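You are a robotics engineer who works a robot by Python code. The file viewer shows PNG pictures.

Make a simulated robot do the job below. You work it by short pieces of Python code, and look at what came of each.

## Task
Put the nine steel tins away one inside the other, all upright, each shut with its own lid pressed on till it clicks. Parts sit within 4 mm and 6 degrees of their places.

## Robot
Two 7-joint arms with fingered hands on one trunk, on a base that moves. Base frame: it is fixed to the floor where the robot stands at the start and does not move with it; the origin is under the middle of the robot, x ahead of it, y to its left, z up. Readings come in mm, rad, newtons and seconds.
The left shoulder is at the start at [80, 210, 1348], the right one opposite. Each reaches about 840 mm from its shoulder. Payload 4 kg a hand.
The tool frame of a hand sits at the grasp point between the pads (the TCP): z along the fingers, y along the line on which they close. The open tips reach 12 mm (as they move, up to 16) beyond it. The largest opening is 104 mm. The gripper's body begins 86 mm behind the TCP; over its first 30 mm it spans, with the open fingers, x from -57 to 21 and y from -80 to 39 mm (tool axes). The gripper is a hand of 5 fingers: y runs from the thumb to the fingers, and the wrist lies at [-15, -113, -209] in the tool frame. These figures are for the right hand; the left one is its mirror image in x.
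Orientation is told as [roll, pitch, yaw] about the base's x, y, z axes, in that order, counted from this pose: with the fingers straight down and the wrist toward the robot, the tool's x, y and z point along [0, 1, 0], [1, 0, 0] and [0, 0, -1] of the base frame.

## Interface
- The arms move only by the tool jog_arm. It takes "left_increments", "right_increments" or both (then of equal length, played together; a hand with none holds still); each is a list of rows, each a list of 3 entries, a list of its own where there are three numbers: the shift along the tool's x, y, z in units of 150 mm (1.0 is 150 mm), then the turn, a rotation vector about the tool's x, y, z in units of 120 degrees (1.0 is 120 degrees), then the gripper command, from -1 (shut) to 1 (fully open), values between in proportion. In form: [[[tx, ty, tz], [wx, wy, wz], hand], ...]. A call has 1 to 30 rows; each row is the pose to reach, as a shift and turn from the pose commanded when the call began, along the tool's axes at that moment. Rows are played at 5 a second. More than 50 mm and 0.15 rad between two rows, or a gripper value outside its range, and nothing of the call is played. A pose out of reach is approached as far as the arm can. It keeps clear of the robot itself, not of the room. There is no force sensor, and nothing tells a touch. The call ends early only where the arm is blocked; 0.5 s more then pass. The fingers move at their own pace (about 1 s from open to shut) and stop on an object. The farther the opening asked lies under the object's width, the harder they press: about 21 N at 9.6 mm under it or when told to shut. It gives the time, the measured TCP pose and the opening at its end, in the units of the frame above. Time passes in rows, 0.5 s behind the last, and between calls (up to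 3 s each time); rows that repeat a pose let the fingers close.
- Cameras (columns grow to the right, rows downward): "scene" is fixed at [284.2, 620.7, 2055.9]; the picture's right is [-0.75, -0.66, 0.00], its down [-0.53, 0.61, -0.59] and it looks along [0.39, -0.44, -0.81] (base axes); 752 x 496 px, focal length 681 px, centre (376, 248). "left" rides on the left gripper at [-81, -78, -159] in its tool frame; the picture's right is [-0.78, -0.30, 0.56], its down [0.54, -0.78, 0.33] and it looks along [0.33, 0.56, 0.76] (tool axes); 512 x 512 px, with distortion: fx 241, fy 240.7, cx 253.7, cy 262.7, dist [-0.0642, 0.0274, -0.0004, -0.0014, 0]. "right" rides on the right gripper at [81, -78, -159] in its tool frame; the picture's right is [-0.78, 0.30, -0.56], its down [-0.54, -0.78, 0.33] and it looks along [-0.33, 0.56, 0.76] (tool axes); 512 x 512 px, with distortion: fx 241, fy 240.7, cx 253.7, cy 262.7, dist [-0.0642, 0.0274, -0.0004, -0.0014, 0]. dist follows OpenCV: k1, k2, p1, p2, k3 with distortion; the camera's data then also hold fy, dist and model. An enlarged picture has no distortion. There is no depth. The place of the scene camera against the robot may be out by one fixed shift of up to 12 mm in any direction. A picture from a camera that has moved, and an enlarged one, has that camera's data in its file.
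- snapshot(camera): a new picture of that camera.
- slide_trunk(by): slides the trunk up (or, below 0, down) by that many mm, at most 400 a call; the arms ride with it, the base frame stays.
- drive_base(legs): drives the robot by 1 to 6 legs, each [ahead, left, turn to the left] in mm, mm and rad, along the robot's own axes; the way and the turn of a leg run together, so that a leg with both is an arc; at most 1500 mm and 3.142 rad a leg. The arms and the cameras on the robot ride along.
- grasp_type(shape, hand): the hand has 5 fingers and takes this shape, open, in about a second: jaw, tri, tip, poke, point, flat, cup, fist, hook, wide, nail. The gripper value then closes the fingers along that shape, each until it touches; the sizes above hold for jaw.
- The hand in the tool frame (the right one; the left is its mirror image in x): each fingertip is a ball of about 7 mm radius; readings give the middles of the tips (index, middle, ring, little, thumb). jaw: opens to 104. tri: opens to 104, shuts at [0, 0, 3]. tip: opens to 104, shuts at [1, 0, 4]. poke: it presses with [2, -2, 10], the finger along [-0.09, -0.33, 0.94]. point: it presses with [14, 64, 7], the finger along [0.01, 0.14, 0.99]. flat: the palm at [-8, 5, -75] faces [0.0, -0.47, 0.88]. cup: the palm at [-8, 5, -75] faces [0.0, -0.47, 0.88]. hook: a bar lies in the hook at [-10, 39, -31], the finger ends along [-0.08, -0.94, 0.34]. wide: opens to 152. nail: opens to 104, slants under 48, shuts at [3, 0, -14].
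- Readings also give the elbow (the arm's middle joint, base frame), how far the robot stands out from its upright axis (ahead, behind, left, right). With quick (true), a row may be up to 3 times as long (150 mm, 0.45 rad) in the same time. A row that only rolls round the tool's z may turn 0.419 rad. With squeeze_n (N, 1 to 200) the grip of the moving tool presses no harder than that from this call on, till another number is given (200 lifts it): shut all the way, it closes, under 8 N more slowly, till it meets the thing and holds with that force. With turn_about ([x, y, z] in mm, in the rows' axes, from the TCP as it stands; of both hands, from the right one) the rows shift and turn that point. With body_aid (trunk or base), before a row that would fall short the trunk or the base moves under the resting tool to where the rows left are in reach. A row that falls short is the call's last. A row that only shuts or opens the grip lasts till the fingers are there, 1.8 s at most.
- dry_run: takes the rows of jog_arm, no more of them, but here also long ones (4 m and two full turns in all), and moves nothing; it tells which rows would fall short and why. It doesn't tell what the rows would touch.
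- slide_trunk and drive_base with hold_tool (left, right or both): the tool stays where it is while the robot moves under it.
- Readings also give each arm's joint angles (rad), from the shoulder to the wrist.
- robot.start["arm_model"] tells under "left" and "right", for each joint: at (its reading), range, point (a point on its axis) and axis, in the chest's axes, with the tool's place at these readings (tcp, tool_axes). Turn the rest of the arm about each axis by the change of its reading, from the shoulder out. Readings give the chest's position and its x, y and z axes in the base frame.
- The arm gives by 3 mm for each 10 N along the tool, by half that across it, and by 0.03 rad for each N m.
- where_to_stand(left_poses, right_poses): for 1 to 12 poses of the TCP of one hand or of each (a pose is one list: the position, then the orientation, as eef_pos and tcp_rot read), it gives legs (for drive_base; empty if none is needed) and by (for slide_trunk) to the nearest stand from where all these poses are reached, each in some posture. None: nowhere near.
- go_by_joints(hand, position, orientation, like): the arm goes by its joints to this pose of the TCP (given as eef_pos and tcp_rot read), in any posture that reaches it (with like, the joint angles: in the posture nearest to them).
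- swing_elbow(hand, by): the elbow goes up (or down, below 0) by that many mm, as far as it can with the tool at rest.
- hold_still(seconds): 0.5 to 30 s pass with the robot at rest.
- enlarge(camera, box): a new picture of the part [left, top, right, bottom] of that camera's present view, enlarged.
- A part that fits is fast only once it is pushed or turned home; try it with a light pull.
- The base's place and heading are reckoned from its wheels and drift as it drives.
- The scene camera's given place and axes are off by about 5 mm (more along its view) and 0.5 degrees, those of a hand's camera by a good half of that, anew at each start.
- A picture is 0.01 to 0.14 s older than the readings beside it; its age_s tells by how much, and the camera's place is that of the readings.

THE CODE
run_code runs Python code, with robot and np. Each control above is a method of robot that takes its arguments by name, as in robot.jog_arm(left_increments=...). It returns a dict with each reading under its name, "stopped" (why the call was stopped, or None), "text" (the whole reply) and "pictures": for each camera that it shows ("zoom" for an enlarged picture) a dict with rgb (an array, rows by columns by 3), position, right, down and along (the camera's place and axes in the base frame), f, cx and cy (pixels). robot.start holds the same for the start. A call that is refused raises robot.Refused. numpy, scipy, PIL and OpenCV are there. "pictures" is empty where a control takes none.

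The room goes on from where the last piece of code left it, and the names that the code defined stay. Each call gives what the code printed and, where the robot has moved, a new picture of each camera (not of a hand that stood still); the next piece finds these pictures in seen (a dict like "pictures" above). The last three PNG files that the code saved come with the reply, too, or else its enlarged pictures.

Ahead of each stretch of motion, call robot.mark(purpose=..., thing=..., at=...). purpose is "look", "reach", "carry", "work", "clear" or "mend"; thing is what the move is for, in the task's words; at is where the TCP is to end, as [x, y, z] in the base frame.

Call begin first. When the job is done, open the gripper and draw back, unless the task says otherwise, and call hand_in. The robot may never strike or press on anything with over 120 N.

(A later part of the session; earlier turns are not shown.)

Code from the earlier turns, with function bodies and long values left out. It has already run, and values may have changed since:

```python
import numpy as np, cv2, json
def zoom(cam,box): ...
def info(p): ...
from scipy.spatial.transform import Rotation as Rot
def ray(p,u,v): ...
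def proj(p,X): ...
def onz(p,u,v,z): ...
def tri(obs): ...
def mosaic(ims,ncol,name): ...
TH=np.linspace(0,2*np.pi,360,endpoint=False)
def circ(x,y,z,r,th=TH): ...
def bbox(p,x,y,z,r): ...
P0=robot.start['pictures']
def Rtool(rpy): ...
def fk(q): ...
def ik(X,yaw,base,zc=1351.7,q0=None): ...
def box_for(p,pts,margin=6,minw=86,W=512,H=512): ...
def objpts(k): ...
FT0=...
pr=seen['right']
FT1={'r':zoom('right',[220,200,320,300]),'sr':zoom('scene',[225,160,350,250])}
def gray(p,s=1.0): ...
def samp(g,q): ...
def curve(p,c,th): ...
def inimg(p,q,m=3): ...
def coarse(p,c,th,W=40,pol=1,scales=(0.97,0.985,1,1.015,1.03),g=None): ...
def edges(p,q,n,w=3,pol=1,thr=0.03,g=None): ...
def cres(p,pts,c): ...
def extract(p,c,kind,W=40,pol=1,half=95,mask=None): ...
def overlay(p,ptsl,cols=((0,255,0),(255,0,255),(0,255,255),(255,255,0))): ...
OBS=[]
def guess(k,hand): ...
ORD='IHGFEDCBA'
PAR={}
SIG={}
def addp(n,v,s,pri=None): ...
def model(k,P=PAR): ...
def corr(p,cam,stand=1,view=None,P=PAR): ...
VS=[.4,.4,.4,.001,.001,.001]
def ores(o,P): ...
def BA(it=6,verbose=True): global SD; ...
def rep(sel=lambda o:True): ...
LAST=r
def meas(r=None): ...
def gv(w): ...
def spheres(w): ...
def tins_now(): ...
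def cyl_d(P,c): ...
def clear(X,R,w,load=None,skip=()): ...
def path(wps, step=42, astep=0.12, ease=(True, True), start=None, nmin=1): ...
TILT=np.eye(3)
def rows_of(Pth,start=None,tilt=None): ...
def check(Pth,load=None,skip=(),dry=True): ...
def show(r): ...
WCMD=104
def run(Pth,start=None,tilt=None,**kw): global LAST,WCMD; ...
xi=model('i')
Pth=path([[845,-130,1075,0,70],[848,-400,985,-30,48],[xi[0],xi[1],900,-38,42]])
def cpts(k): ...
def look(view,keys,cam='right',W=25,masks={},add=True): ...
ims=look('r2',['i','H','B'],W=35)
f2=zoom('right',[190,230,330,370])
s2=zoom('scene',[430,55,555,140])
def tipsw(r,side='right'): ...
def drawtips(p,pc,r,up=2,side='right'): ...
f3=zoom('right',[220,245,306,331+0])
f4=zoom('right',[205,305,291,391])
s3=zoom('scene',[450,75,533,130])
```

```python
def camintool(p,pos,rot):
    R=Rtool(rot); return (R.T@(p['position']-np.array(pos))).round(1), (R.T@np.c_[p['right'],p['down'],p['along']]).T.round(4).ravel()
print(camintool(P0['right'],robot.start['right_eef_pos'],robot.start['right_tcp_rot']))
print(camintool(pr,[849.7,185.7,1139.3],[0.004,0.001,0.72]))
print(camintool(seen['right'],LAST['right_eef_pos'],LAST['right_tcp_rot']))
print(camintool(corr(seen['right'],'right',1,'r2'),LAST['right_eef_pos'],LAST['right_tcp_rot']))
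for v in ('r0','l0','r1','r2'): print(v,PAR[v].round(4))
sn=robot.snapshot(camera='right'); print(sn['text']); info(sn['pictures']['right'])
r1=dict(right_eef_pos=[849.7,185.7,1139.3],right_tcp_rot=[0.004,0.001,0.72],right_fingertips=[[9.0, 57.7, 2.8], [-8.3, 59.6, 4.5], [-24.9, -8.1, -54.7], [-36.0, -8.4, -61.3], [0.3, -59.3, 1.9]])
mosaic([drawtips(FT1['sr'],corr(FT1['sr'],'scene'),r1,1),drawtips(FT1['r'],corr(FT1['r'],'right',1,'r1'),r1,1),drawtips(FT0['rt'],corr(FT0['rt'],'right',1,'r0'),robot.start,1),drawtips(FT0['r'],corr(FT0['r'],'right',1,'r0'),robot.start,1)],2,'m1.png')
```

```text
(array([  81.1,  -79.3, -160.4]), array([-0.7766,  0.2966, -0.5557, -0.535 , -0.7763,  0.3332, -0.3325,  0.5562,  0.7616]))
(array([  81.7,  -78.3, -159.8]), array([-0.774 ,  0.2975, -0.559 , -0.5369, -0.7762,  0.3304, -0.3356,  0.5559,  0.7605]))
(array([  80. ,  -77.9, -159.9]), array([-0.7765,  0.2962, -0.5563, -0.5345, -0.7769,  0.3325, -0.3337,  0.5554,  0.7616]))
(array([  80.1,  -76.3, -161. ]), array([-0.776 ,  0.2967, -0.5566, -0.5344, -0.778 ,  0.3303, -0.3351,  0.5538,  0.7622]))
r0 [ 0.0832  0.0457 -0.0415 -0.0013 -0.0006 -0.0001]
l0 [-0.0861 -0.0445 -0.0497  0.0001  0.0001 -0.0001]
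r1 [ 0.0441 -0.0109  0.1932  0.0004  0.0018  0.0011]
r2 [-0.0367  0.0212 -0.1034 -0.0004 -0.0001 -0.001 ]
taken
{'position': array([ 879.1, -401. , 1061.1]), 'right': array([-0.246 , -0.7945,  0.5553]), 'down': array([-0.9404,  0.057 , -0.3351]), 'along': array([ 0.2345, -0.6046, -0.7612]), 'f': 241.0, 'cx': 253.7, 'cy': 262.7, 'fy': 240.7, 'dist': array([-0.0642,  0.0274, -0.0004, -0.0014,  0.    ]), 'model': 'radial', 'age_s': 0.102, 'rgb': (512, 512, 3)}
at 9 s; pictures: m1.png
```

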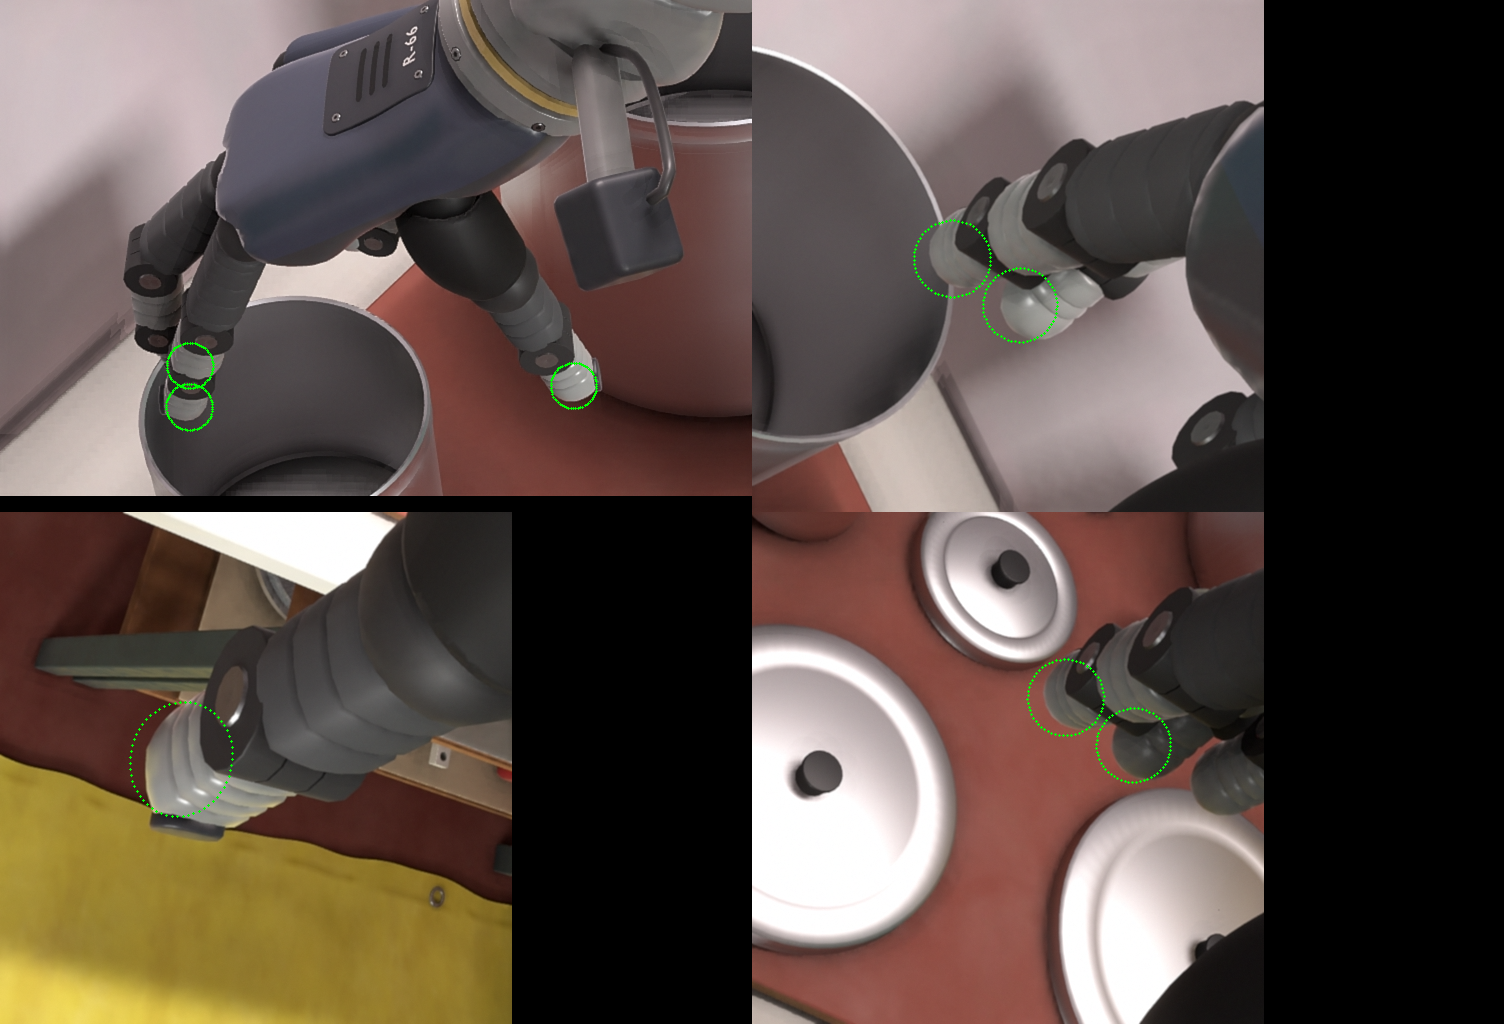

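```python
T2=tipsw(LAST);T1=tipsw(r1)
PT=[dict(p=f3,cam='right',view='r2',X=T2[0],uv=(288/1.5,269/1.5),s=1.3),dict(p=f3,cam='right',view='r2',X=T2[1],uv=(429/1.5,355/1.5),s=1.3),
    dict(p=s3,cam='scene',view='s',X=T2[0],uv=(472/1.5,361/1.5),s=1.1),dict(p=s3,cam='scene',view='s',X=T2[1],uv=(559/1.5,346/1.5),s=1.1),
    dict(p=FT1['sr'],cam='scene',view='s',X=T1[0],uv=(186,397),s=1.3),dict(p=FT1['sr'],cam='scene',view='s',X=T1[4],uv=(574,379),s=1.3)]
for o in PT: o.update(k='pt',stand=1,pts=np.zeros((20,2)))
_ores=ores
def ores(o,P):
    if o['k']!='pt': return _ores(o,P)
    pc=corr(o['p'],o['cam'],1,o['view'],P); d=np.linalg.norm(o['X']-pc['position'])
    return (proj(pc,o['X'])[0]-o['uv'])*d/pc['f']/o['s']
addp('pt',[0],1)
OBS+=PT
for v in ('r0','l0','r1','r2'): SIG[v]=np.array([.5,.5,.5,.0015,.0015,.0015])
VS=[.5,.5,.5,.0015,.0015,.0015]
_rep=rep
def rep(sel=lambda o:True): _rep(lambda o:o['k']!='pt' and sel(o))
BA(3); print([ores(o,PAR).round(1) for o in PT])
for k in ORD: print(k,model(k).round(1),SD[k].round(1),k.lower(),model(k.lower()).round(1))
# lid i shape overlay
p=[o for o in OBS if o['view']=='r2' and o['k']=='i'][0]['p']; pc=corr(p,'right',1,'r2'); c=model('i')
ps=zoom('scene',[445,100,528,155]); psc=corr(ps,'scene')
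def dr(pc,cs,up=2):
    im=cv2.resize(pc['rgb'],None,fx=up,fy=up,interpolation=cv2.INTER_CUBIC)
    for cc,col in zip(cs,((0,255,0),(255,0,255),(0,255,255),(255,255,0),(0,120,255),(255,128,0))):
        for u,v in proj(pc,circ(*cc,TH[::6]))*up: cv2.circle(im,(int(u),int(v)),1,col,-1)
    return im
cs=[(c[0],c[1],c[2],9.3),(c[0],c[1],c[2]-12,8),(c[0],c[1],c[2]-22,22.6),(c[0],c[1],c[2]-14,22.6),(c[0],c[1],c[2]-12,15)]
mosaic([dr(pc,cs,2)[100:900,60:860],dr(psc,cs,4)[500:1300,1120:1920]],2,'m1.png')
```

```text
geo [855.7859  19.4565  18.002    8.4529 852.3282   9.273 ] +- [1.2556 0.0787 0.1005 0.0245 1.2418 0.0341]
scene [ 6.4792 -3.2865  3.4315 -0.0083  0.0046 -0.0097] +- [1.476  1.1159 1.8356 0.0007 0.0009 0.0012]
right [-1.8587 -1.1685  1.2167 -0.0006 -0.0013 -0.0033] +- [0.5893 0.6044 1.0919 0.0012 0.0012 0.0014]
left [ 3.2146  3.4112  1.1407 -0.0015 -0.0005  0.0017] +- [1.0596 1.01   1.0912 0.0019 0.0017 0.0021]
st0 [-1.7084 -0.9096  0.0019] +- [0.9703 1.4097 0.0018]
[array([-0.9, -0.3]), array([-1. ,  0.1]), array([-0.7,  0.7]), array([0.3, 1.1]), array([ 0.5, -0.1]), array([-0.3, -0.6])]
I [832.6  79.6 855.5  17.9] [0.8 0.6] i [ 893.5 -511.8  852.3    9.3]
H [ 894.5 -386.   875.6   26.7] [0.6 0.8] h [810.8 163.  852.3   9.3]
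G [ 848.1 -159.3  894.5   34.8] [0.6 0.7] g [832.7 -12.7 852.3   9.3]
F [781.  275.8 914.4  43.2] [1.  0.7] f [ 868.  -273.5  852.3    9.3]
E [989.4 126.2 933.6  51.7] [1.  0.7] e [1002.9 -275.8  852.3    9.3]
D [645.9 277.8 953.2  60.5] [0.9 0.7] d [668.7 120.6 852.3   9.3]
C [963.4 289.5 972.5  68.8] [1.1 0.8] c [ 707.  -232.2  852.3    9.3]
B [1020.5 -446.1  991.7   77.1] [0.7 1. ] b [698.3 -50.4 852.3   9.3]
A [ 980.2  -96.3 1011.6   85.6] [0.8 0.7] a [ 743.1 -454.8  852.3    9.3]
at 9 s; pictures: m1.png
```

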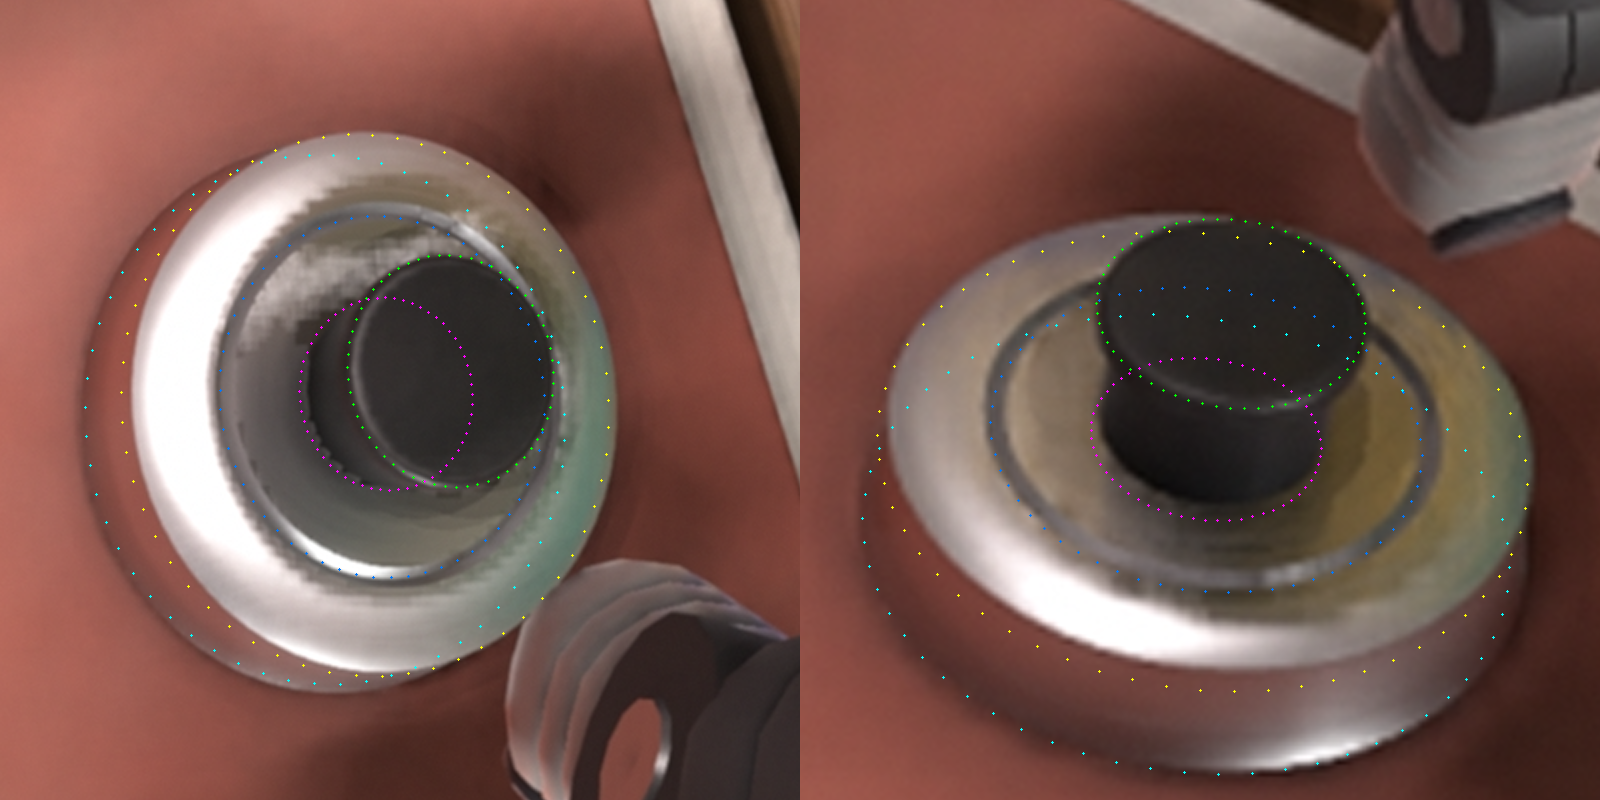

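```python
_path=path
def path(wps,**kw):
    Pth=_path(wps,**kw); w=WCMD; wf=Pth[-1,4]
    for i in range(len(Pth)):
        if abs(wf-w)>1e-6 and abs(Pth[i,4]-wf)<3.5: w=wf if abs(Pth[i,4]-w)>=3.5 or i==len(Pth)-1 else w
        elif abs(Pth[i,4]-w)>=3.5: w=Pth[i,4]
        Pth[i,4]=w
    return Pth
def tcp_for(c,yaw,off=(0,1.2)):
    R=Rtool([0,0,np.radians(yaw)]); return np.array(c[:2])-(R@np.array([off[0],off[1],0]))[:2]
g=tcp_for(model('i'),-38)
Pth=path([[g[0],g[1],872,-38,32],[g[0],g[1],853.5,-38,32]],step=20); print(Pth.round(1))
r=run(Pth)
f1=zoom('right',[205,262,295,352]); s1=zoom('scene',[445,100,528,155])
c=model('i');cs=[(c[0],c[1],c[2],9.3),(c[0],c[1],c[2]-22,22.6)]
mosaic([drawtips(f1,corr(f1,'right'),LAST,1.5),drawtips(s1,corr(s1,'scene'),LAST,2)[100:868,400:1168]],2,'m1.png')
```

```text
[[ 892.  -511.7  895.8  -38.    42. ]
 [ 892.4 -511.2  885.1  -38.    32. ]
 [ 892.6 -511.   869.7  -38.    32. ]
 [ 892.6 -511.   858.9  -38.    32. ]
 [ 892.6 -511.   853.5  -38.    32. ]]
t 10.1 stop None pos [892.1, -513.0, 852.9] rot [0.004, 0.0, -0.663] w 30.6 
 tips [[8.3, 22.8, 4.0], [-8.6, 23.0, 3.7], [0.1, -23.8, 3.1]] q [1.337, 0.592, 0.571, 0.894, 0.014, -0.831, -0.538] elbow [645.7, -190.1, 1092.1] chest [322.5, -8.0, 1349.7] base [319.0, -5.4, 0.722]
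 err [-0.5 -2.  -0.6]
at 10 s; pictures: scene, right, m1.png
```

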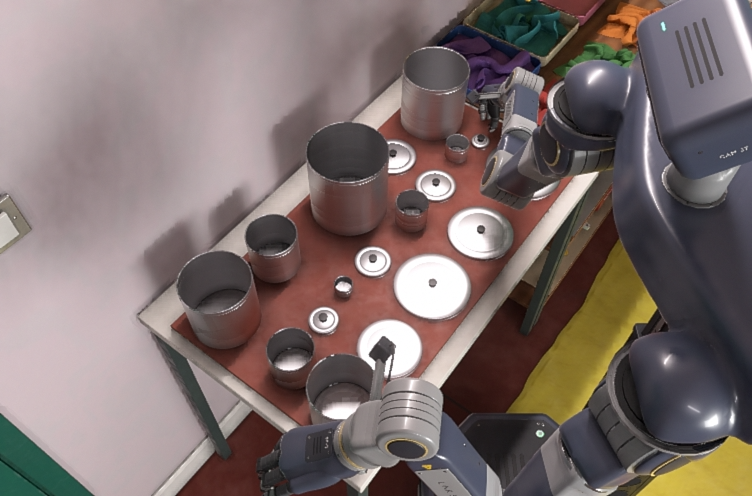

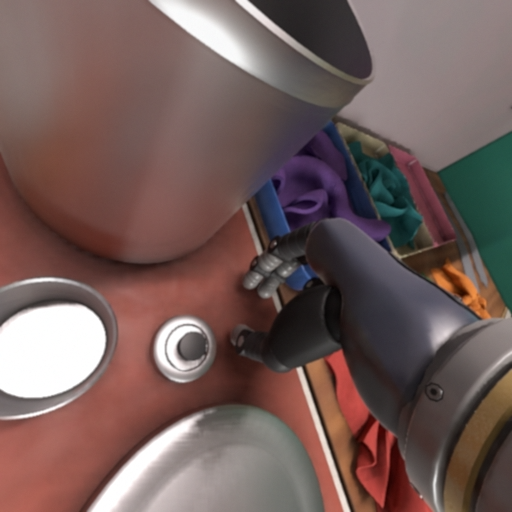

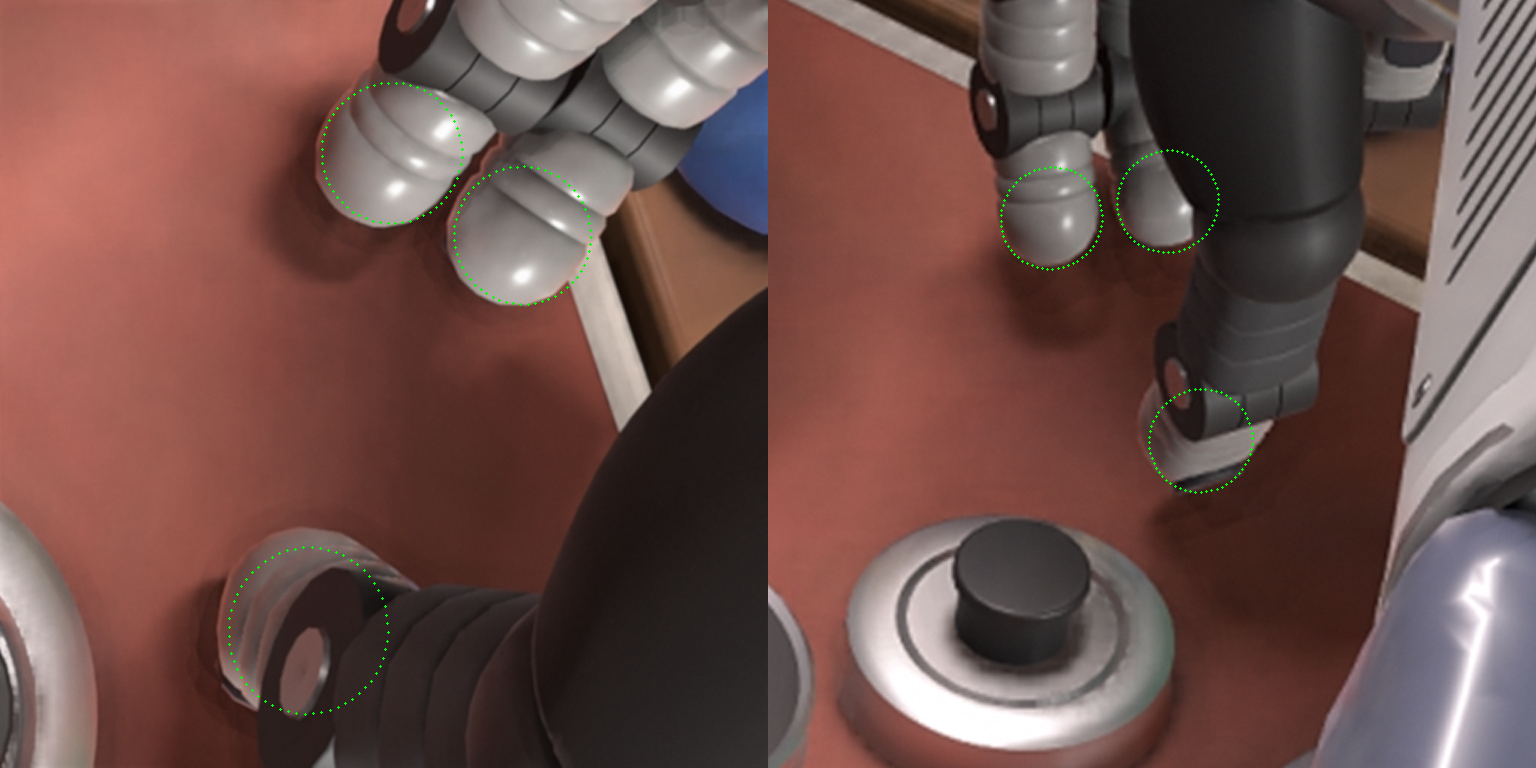

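```python
pc=corr(seen['right'],'right'); X=onz(pc,192,346,852.3); print(X)
addp('i2',X[:2],200)
ims=look('r3',['i2','H'],W=20)
ims+=look('s',['i2'],cam='scene',W=20)
BA(3); rep(lambda o:o['view']=='r3' or o['k']=='i2')
print(model('i2'),model('i'),model('H'),PAR['r3'],PAR['r2'])
X,R=meas(); print('lid in tool',R.T@(model('i2')[:3]-X),R.T@(model('i')[:3]-X))
mosaic(ims,3,'m1.png')
```

```text
[ 876.02998091 -459.04460205  852.3       ]
r3 i2 50 [ 876.  -459.9  852.3    9.2] model [ 876.  -459.   852.3    9.3] 0.34
r3 H 64 [ 894.  -387.6  875.6   26.3] model [ 894.5 -386.   875.6   26.7] 0.77
s i2 49 [ 875.8 -459.7  852.3    9.3] model [ 876.  -459.   852.3    9.3] 0.4
geo [854.5386  19.5064  18.0491   8.4711 851.0745   9.3027] +- [1.1825 0.0775 0.0998 0.0239 1.1606 0.0321]
scene [ 6.1689 -2.8876  1.2256 -0.0084  0.0046 -0.0094] +- [1.4655 1.1174 1.7183 0.0007 0.0009 0.0012]
right [-1.7822 -1.6213  1.4913 -0.001  -0.0011 -0.0031] +- [0.5609 0.5504 1.0693 0.0012 0.0012 0.0014]
left [ 2.8049  3.4768  1.6412 -0.0014 -0.0005  0.002 ] +- [1.0266 0.9948 1.0806 0.0019 0.0017 0.0021]
st0 [-2.713  -1.1208  0.0019] +- [0.9196 1.3755 0.0018]
r3i2:0.55 r3H:0.79 si2:0.56
[ 876.34732063 -460.50677829  851.07451188    9.30274597] [ 893.88335674 -513.0282593   851.07451188    9.30274597] [ 894.86176113 -387.00821714  874.37012684   26.72544734] [ 0.16033018  0.55443987  1.00885778  0.0000634   0.00011906 -0.00085045] [-0.20714584 -0.34598777 -0.89060041 -0.0009202   0.00024228 -0.00094776]
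lid in tool [ 31.66941895 -44.72420521   1.95218107] [1.06804458 1.42294457 1.82977492]
at 10 s; pictures: m1.png
```

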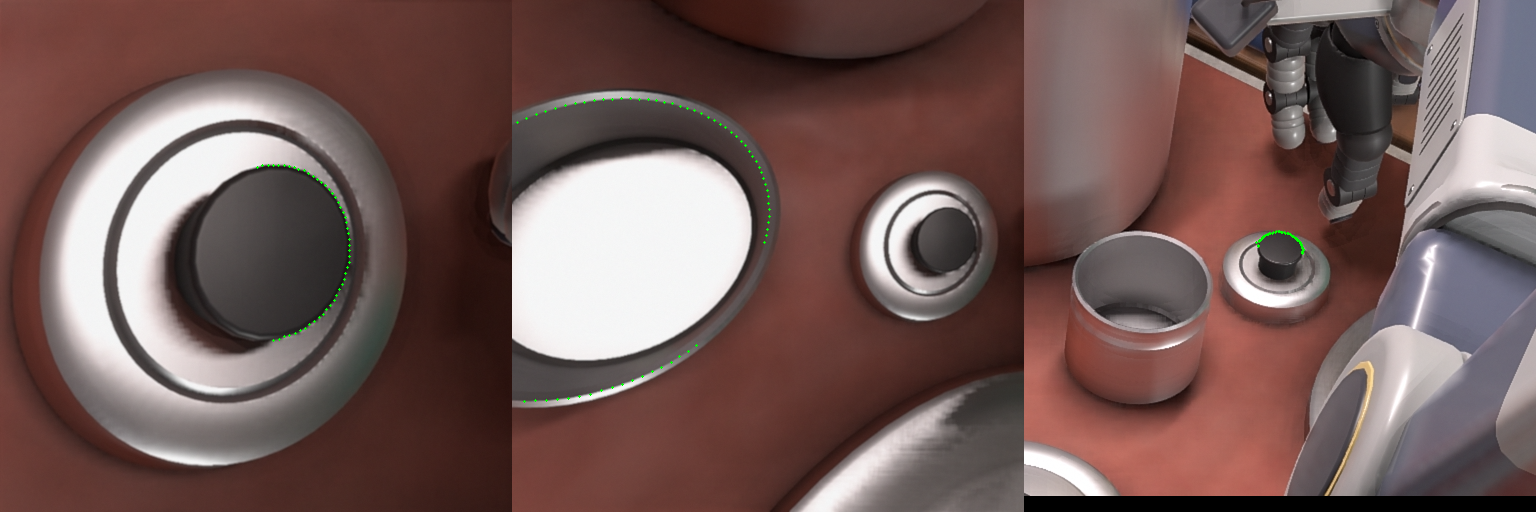

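```python
print(LAST['text']); print([k for k in LAST])
print(open('now.json').read()[:1500])
s1=zoom('scene',[455,95,520,138]); f1=zoom('right',[140,250,300,410])
mosaic([s1['rgb'],f1['rgb']],2,'m1.png')
```

```text
time_s: 10.1
left_eef_pos: [526.2, 447.0, 1155.2]
left_tcp_rot: [-0.001, 0.003, 0.722]
left_width: 103.9
left_shape: jaw
left_fingertips: [[-6.8, 58.5, 3.3], [10.9, 58.4, 4.4], [27.7, 59.6, 0.3], [43.2, 58.0, -18.2], [-0.3, -59.4, 1.9]]
left_joint angles: [0.351, 0.604, -0.356, 2.107, 0.215, -2.012, 0.175]
left_elbow: [303.7, 343.7, 1090.1]
right_eef_pos: [892.1, -513.0, 852.9]
right_tcp_rot: [0.004, 0.0, -0.663]
right_width: 30.6
right_shape: tri
right_fingertips: [[8.3, 22.8, 4.0], [-8.6, 23.0, 3.7], [-25.3, -7.1, -54.7], [-35.7, -8.2, -61.6], [0.1, -23.8, 3.1]]
right_joint angles: [1.337, 0.592, 0.571, 0.894, 0.014, -0.831, -0.538]
right_elbow: [645.7, -190.1, 1092.1]
right joints allow a turn about the tool's z of: [1.571, -0.873]
trunk travel left (down, up): [-723.0, 117.0]
robot x, y, heading: [319.0, -5.4, 0.722]
stands out: [535.0, 270.0, 322.0, 823.0]
chest position: [322.5, -8.0, 1349.7]
chest axes: [[0.7501, 0.6613, -0.0032], [-0.6613, 0.7501, 0.003], [0.0044, -0.0001, 1.0]]
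['stopped', 'text', 'time_s', 'left_eef_pos', 'left_tcp_rot', 'left_width', 'left_shape', 'left_fingertips', 'left_joint angles', 'left_elbow', 'right_eef_pos', 'right_tcp_rot', 'right_width', 'right_shape', 'right_fingertips', 'right_joint angles', 'right_elbow', "right joints allow a turn about the tool's z of", 'trunk travel left (down, up)', 'robot x, y, heading', 'stands out', 'chest position', 'chest axes', 'pictures']
{"scene": "pics/083_scene", "right": "pics/083_right", "left": "pics/083_left"}
at 10 s; pictures: m1.png
```

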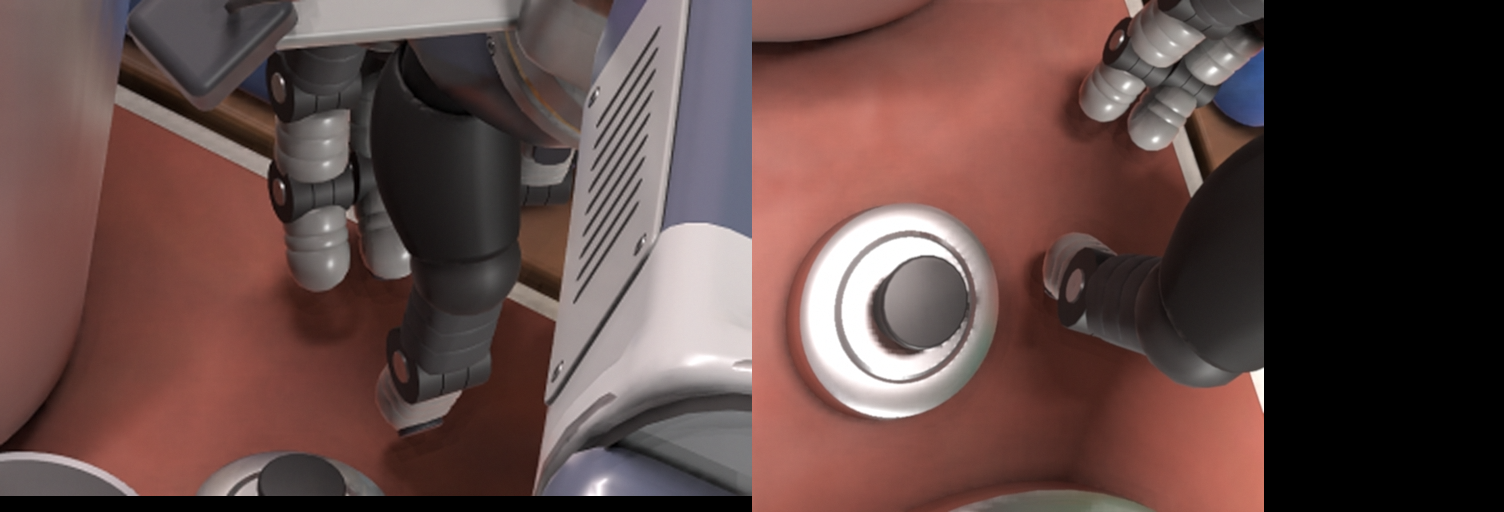

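```python
CMD=[np.array([892.1,-512.9,852.6]),Rtool([0.001,0.001,np.radians(-38)])]
HIST=[]
def cam_pose(p): 
    R=np.c_[p['right'],p['down'],p['along']];U,_,V=np.linalg.svd(R);return np.array(p['position'],float),U@V
def go(wps,alpha=0.35,load=None,skip=(),tilt=None,kw={},minclear=8,**pk):
    global CMD,LAST,WCMD
    Pth=path(wps,start=tuple(CMD),**pk)
    cl=[clear(p[:3],Rtool([0,0,np.radians(p[3])]),max(p[4],19),load,skip) for p in Pth]
    j=int(np.argmin([c[0] for c in cl])); print(len(Pth),'rows; least clearance',cl[j],'at',Pth[j].round())
    if cl[j][0]<minclear: raise RuntimeError('too close')
    return play(Pth,alpha,tilt,kw)
def play(Pth,alpha=0.35,tilt=None,kw={}):
    global CMD,LAST,WCMD
    Pth=np.array(Pth,float)
    rows=rows_of(Pth,tuple(CMD),tilt)
    if np.linalg.norm(Pth[-1,:3]-CMD[0])>60:
        t=robot.dry_run(right_increments=rows)['text']
        if 'every row is in reach' not in t: print(t); raise RuntimeError('reach')
    r=robot.jog_arm(right_increments=rows,**kw); LAST=r; WCMD=Pth[-1][4]; show(r)
    Xc=Pth[-1,:3].copy(); Rc=Rtool([0,0,np.radians(Pth[-1,3])])@(TILT if tilt is None else tilt)
    Xm,Rm=meas(r); e=Xm-Xc; er=Rot.from_matrix(Rm@Rc.T).as_rotvec()
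    print(' err',e.round(1),er.round(4))
    CMD=[Xc+alpha*e,Rot.from_rotvec(alpha*er).as_matrix()@Rc]; HIST.append((Xc,Rc,r))
    if r['stopped']: print('STOPPED',r['stopped']); raise RuntimeError('stopped')
    return r
g=tcp_for(model('i2'),-38)
robot.mark(purpose='mend',thing='lid of the smallest tin',at=[float(g[0]),float(g[1]),854])
r=go([[891,-510,868,-38,26],[g[0]+2,g[1]-6,873,-38,26],[g[0],g[1],869,-38,26]],step=18)
```

```text
6 rows; least clearance (20, 'B', 4) at [ 877. -464.  873.  -38.   26.]
t 11.7 stop None pos [875.8, -458.4, 869.0] rot [-0.007, 0.0, -0.662] w 24.5 
 tips [[8.0, 19.6, 3.8], [-9.1, 19.6, 3.3], [-0.4, -21.0, 3.3]] q [1.178, 0.403, 0.571, 1.204, 0.021, -0.939, -0.401] elbow [608.7, -147.5, 1061.3] chest [322.4, -7.8, 1349.7] base [319.0, -5.4, 0.722]
 err [0.4 1.4 0. ] [-0.0055  0.0043  0.0012]
at 12 s; pictures: scene, right
```

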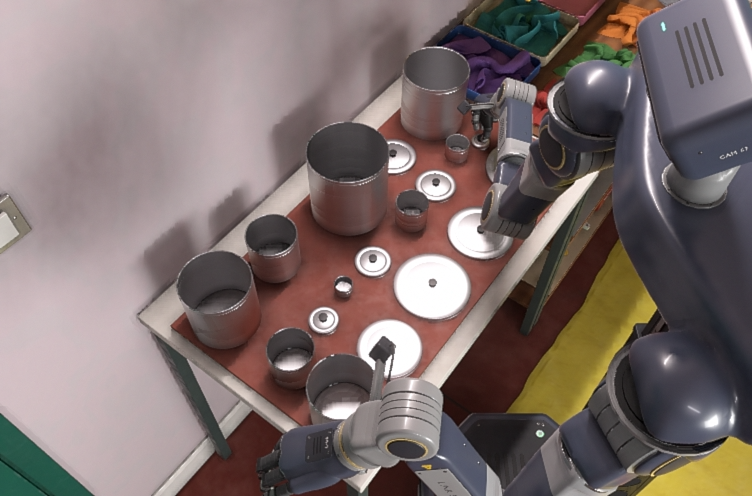

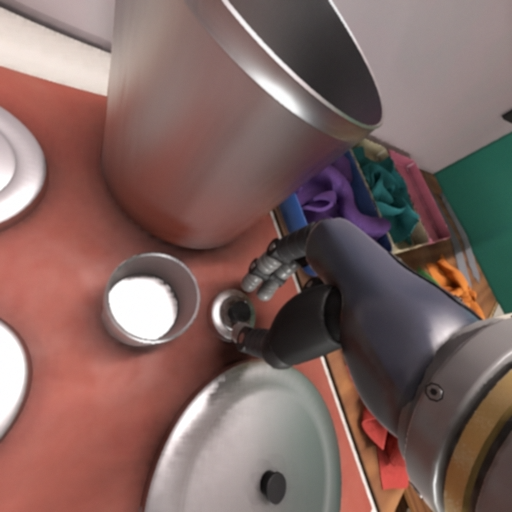

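```python
ims=look('r4',['i2','H','a'],W=12)
BA(2); rep(lambda o:o['view']=='r4'); print(PAR['r4'].round(4))
X,R=meas(); print('knob in tool',R.T@(model('i2')[:3]-X), model('i2'))
f1=zoom('right',[200,262,290,352]); s1=zoom('scene',[440,110,523,165])
mosaic([cv2.resize(i,(768,768)) for i in ims[:2]]+[drawtips(f1,corr(f1,'right',1,'r4'),LAST,1.5),drawtips(s1,corr(s1,'scene'),LAST,2)[100:868,400:1168]],2,'m1.png')
```

```text
r4 i2 46 [ 876.7 -460.2  851.1    9.3] model [ 876.3 -460.5  851.1    9.3] 0.48
r4 H 81 [ 895.4 -386.7  874.4   26.6] model [ 894.9 -387.   874.4   26.7] 0.91
r4 a 50 [ 744.4 -455.1  851.1    9.1] model [ 743.1 -455.7  851.1    9.3] 0.49
geo [853.9166  19.5117  18.067    8.4747 850.5078   9.2853] +- [1.1079 0.0761 0.0984 0.0234 1.0762 0.0281]
scene [ 5.7386 -3.0052  0.9429 -0.0086  0.0049 -0.0096] +- [1.3944 1.036  1.5885 0.0007 0.0009 0.0011]
right [-1.6924 -1.7243  1.8183 -0.0016 -0.0012 -0.0035] +- [0.5069 0.5009 1.027  0.0012 0.0011 0.0013]
left [ 2.9967  3.5505  2.0425 -0.0013 -0.0004  0.0018] +- [0.9887 0.9632 1.0518 0.0019 0.0017 0.002 ]
st0 [-2.9904 -1.1479  0.002 ] +- [0.8789 1.286  0.0018]
r4i2:0.67 r4H:0.92 r4a:0.69
[-0.3124 -0.185   0.6243  0.0009  0.001   0.001 ]
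knob in tool [-1.53741524  2.12201554 18.50340448] [ 876.44913403 -461.01918531  850.50781067    9.28533554]
at 12 s; pictures: m1.png
```

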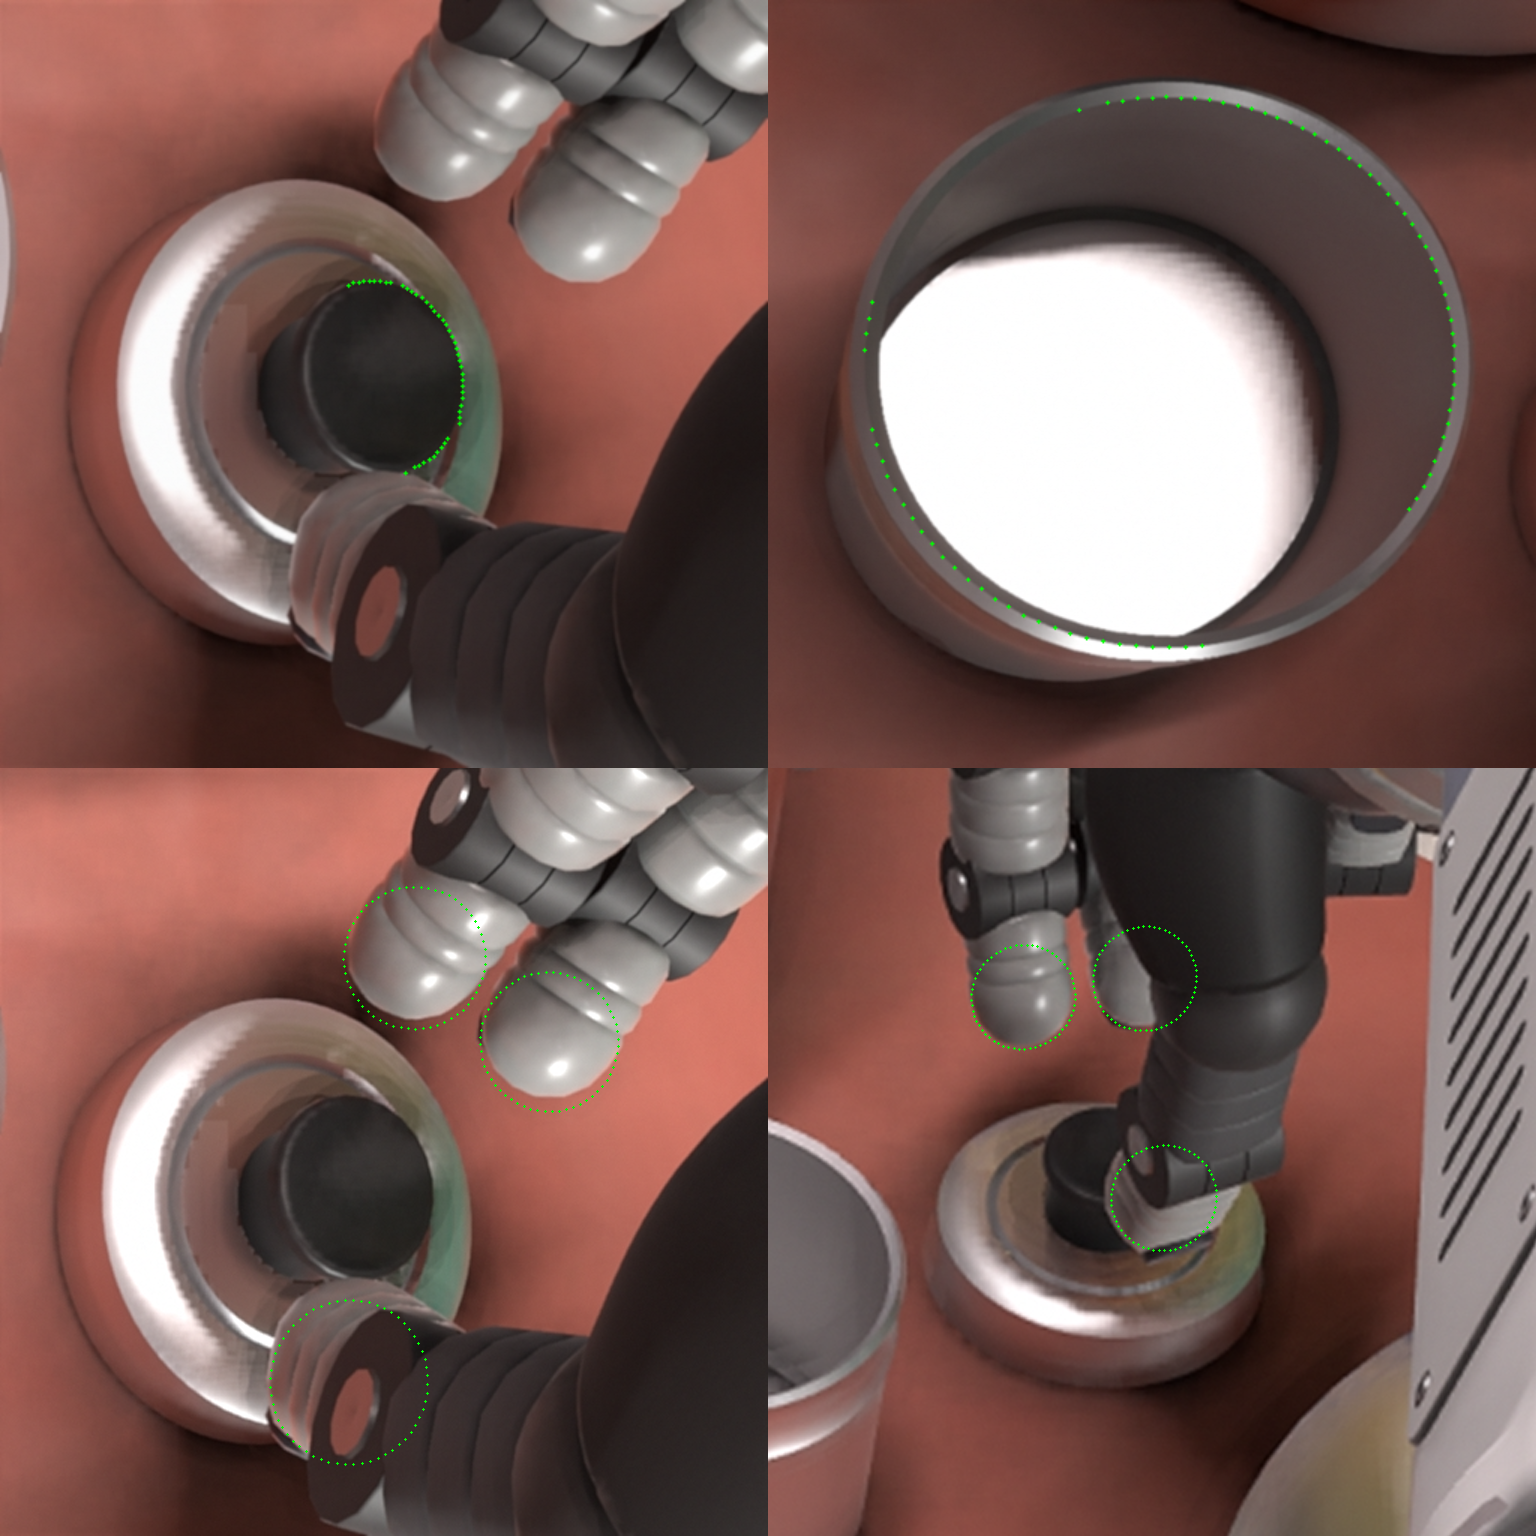

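```python
g=tcp_for(model('i2'),-38,(-0.5,0.4)); print(g,CMD[0])
r=go([[g[0],g[1],864,-38,26],[g[0],g[1],853,-38,26]],step=4.5,ease=(False,True))
def pair(view=None,sbox=None,fbox=(200,262,290,352),tips=False):
    f1=zoom('right',fbox)
    if sbox is None:
        u,v=proj(corr(seen['scene'],'scene'),meas()[0])[0]; sbox=[u-42,v-24,u+41,v+32]
    s1=zoom('scene',sbox)
    a=drawtips(f1,corr(f1,'right'),LAST,1.5) if tips else cv2.resize(f1['rgb'],(768,768))
    b=drawtips(s1,corr(s1,'scene'),LAST,1.55) if tips else cv2.resize(s1['rgb'],None,fx=1.55,fy=1.55)
    mosaic([a,b[:768,198:966]],2,'m1.png'); return f1,s1
f1,s1=pair()
```

```text
[ 876.44176046 -460.37891534] [ 875.54111002 -459.28918994  869.        ]
5 rows; least clearance (19, 'B', 4) at [ 876. -460.  865.  -38.   26.]
t 13.0 stop None pos [876.1, -461.8, 853.3] rot [0.002, 0.001, -0.661] w 24.5 
 tips [[8.0, 19.6, 3.8], [-9.1, 19.6, 3.3], [-0.4, -21.0, 3.3]] q [1.194, 0.407, 0.574, 1.145, 0.038, -0.89, -0.424] elbow [612.8, -149.9, 1064.4] chest [322.4, -7.8, 1349.7] base [319.0, -5.4, 0.722]
 err [-0.3 -1.4  0.3] [ 0.0022 -0.0004  0.0022]
at 13 s; pictures: scene, right, m1.png
```

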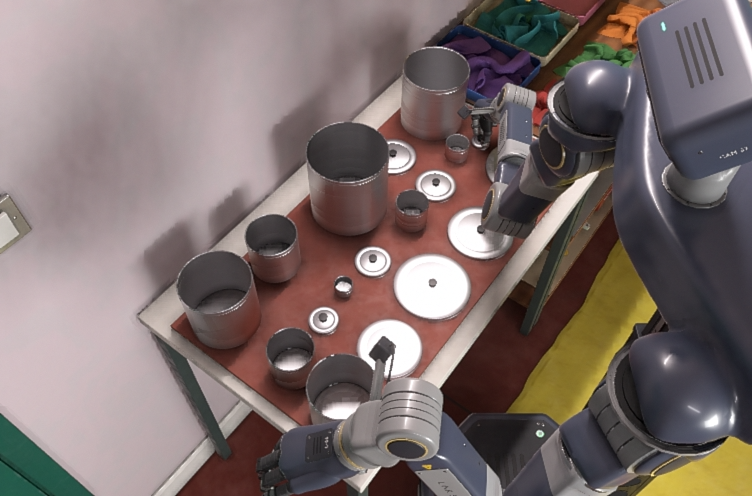

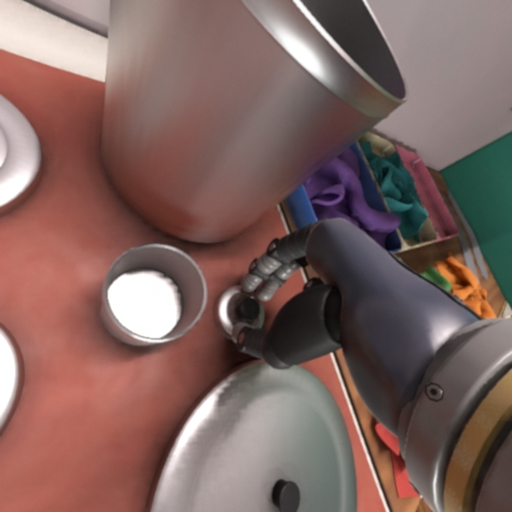

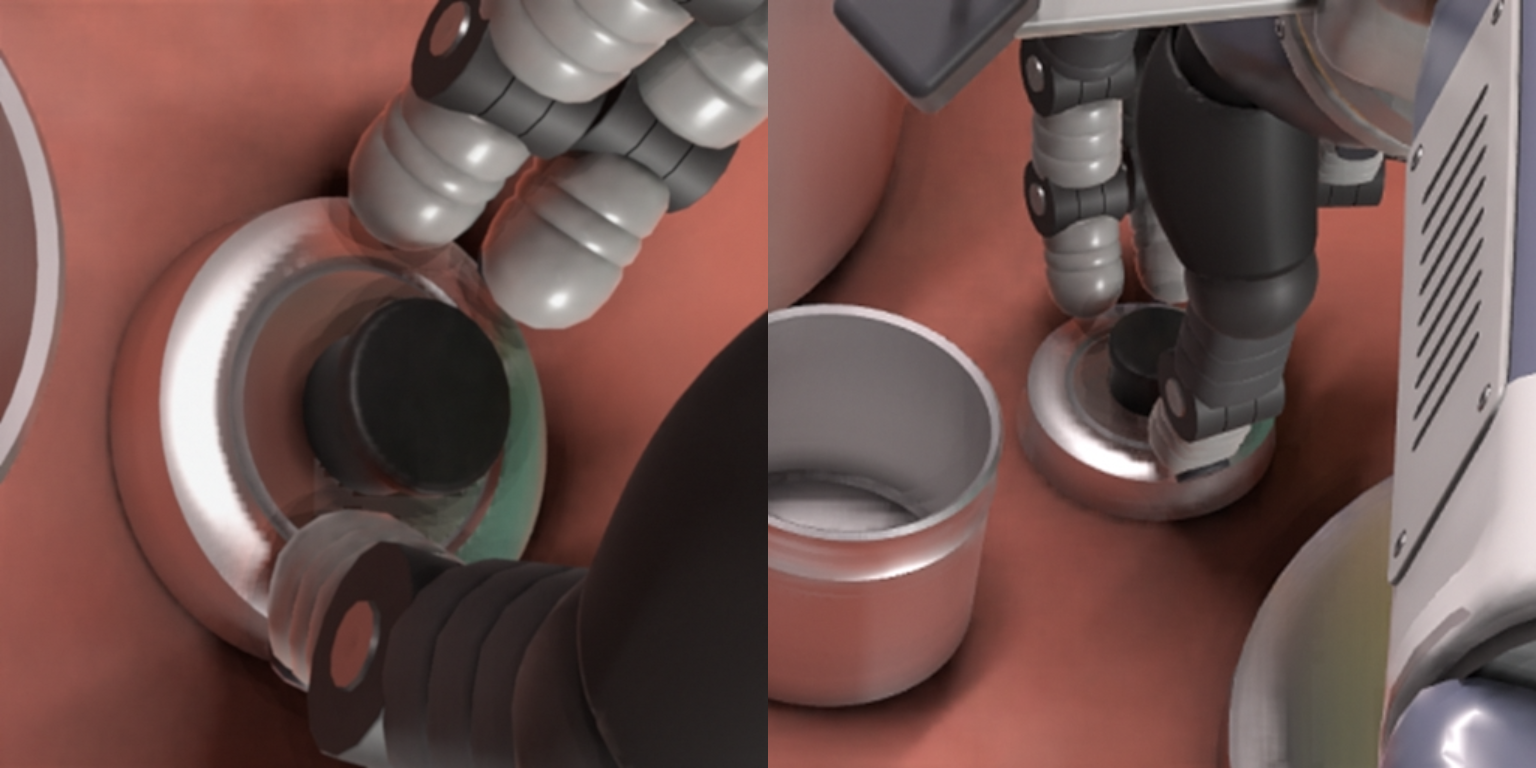

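```python
X=CMD[0].copy()
robot.mark(purpose='reach',thing='lid of the smallest tin',at=[float(X[0]),float(X[1]),852])
r=play([[X[0],X[1]+0.3,851.8,-38,26],[X[0],X[1]+0.3,851.8,-38,0]],kw=dict(squeeze_n=7))
f1,s1=pair()
```

```text
t 14.0 stop None pos [876.7, -459.6, 853.6] rot [0.002, -0.002, -0.664] w 12.1 
 tips [[8.6, 7.4, 4.2], [-8.7, 10.2, 3.5], [0.2, -20.6, 3.0]] q [1.19, 0.405, 0.574, 1.145, 0.04, -0.883, -0.422] elbow [610.5, -148.7, 1065.9] chest [322.1, -7.7, 1349.7] base [319.0, -5.4, 0.722]
 err [0.4 1.  1.8] [ 0.0003 -0.0028 -0.0008]
at 14 s; pictures: scene, right, m1.png
```

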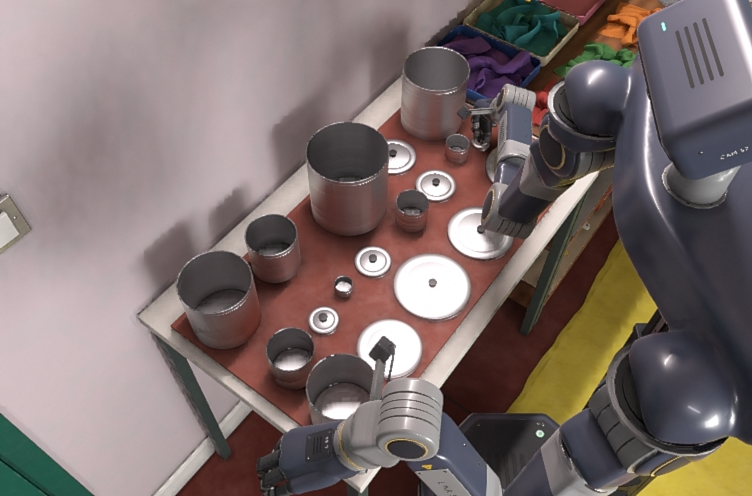

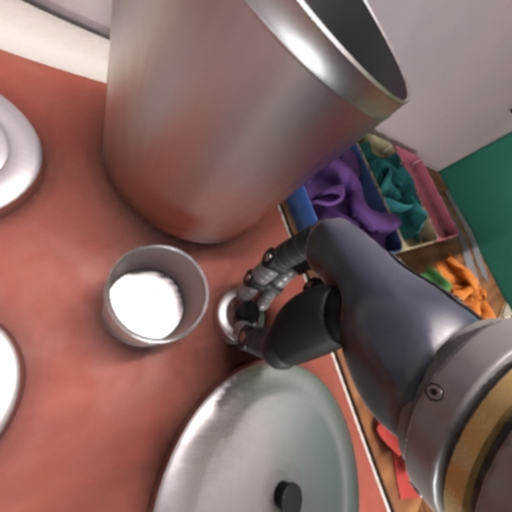

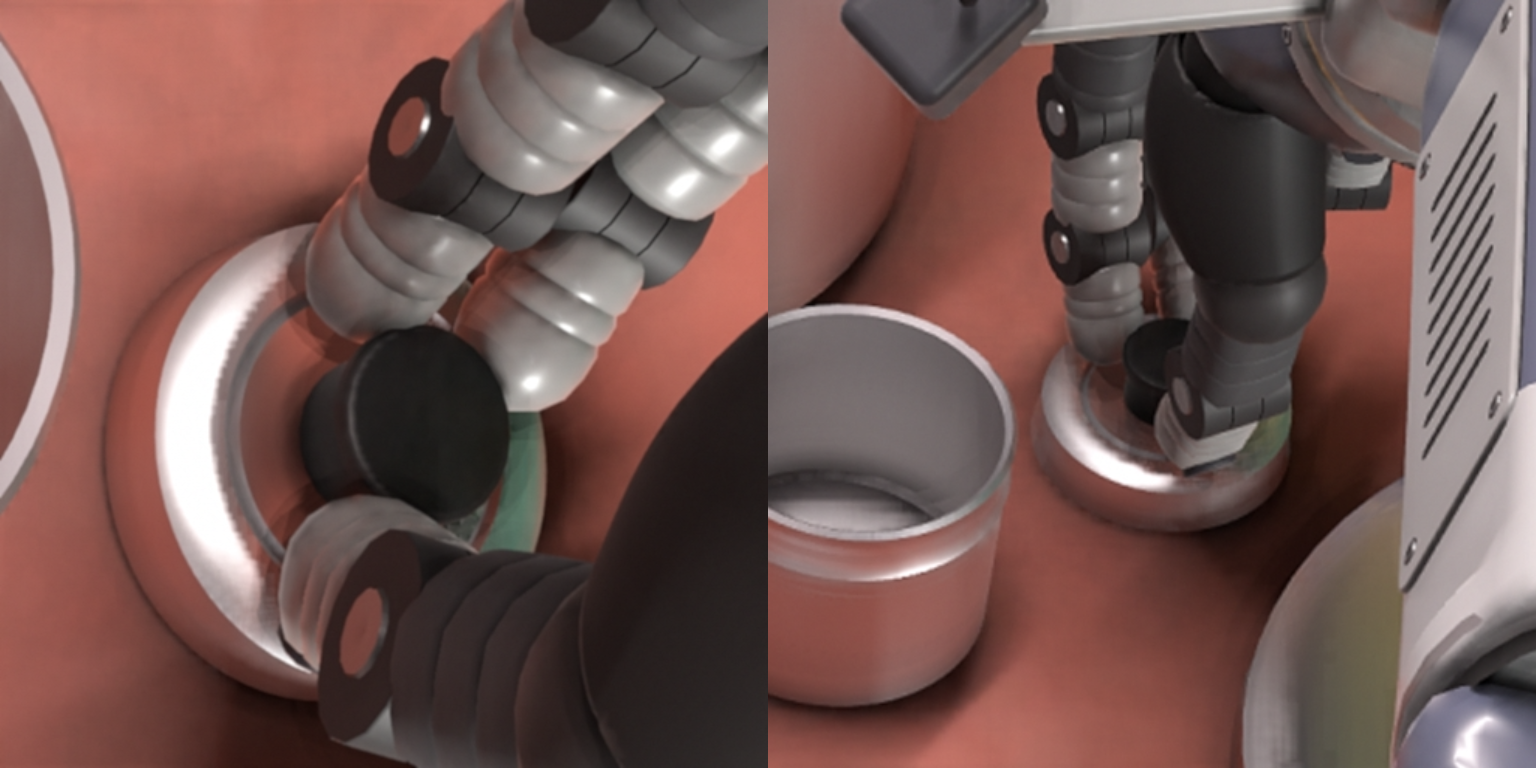

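```python
CMD=[HIST[-1][0].copy(),HIST[-1][1].copy()]
X=CMD[0].copy(); cI=model('I')
robot.mark(purpose='carry',thing='lid of the smallest tin',at=[float(cI[0]),float(cI[1]),872])
r=play([[X[0],X[1],854.5,-38,0],[X[0],X[1],858,-38,0],[X[0],X[1],866,-38,0],[X[0]-1,X[1],878,-38,0],[X[0]-3,X[1],890,-38,0]],kw=dict(squeeze_n=200))
f1,s1=pair()
```

```text
t 15.5 stop None pos [873.8, -459.4, 890.4] rot [0.002, 0.0, -0.664] w 6.7 
 tips [[6.2, 8.3, 5.0], [-10.8, 7.6, 4.5], [0.1, -17.1, 3.3]] q [1.18, 0.407, 0.571, 1.269, 0.024, -1.009, -0.4] elbow [612.3, -150.1, 1065.1] chest [322.4, -7.8, 1349.7] base [319.0, -5.4, 0.722]
 err [0.5 1.2 0.4] [ 0.0016 -0.0012 -0.0008]
at 15 s; pictures: scene, right, m1.png
```

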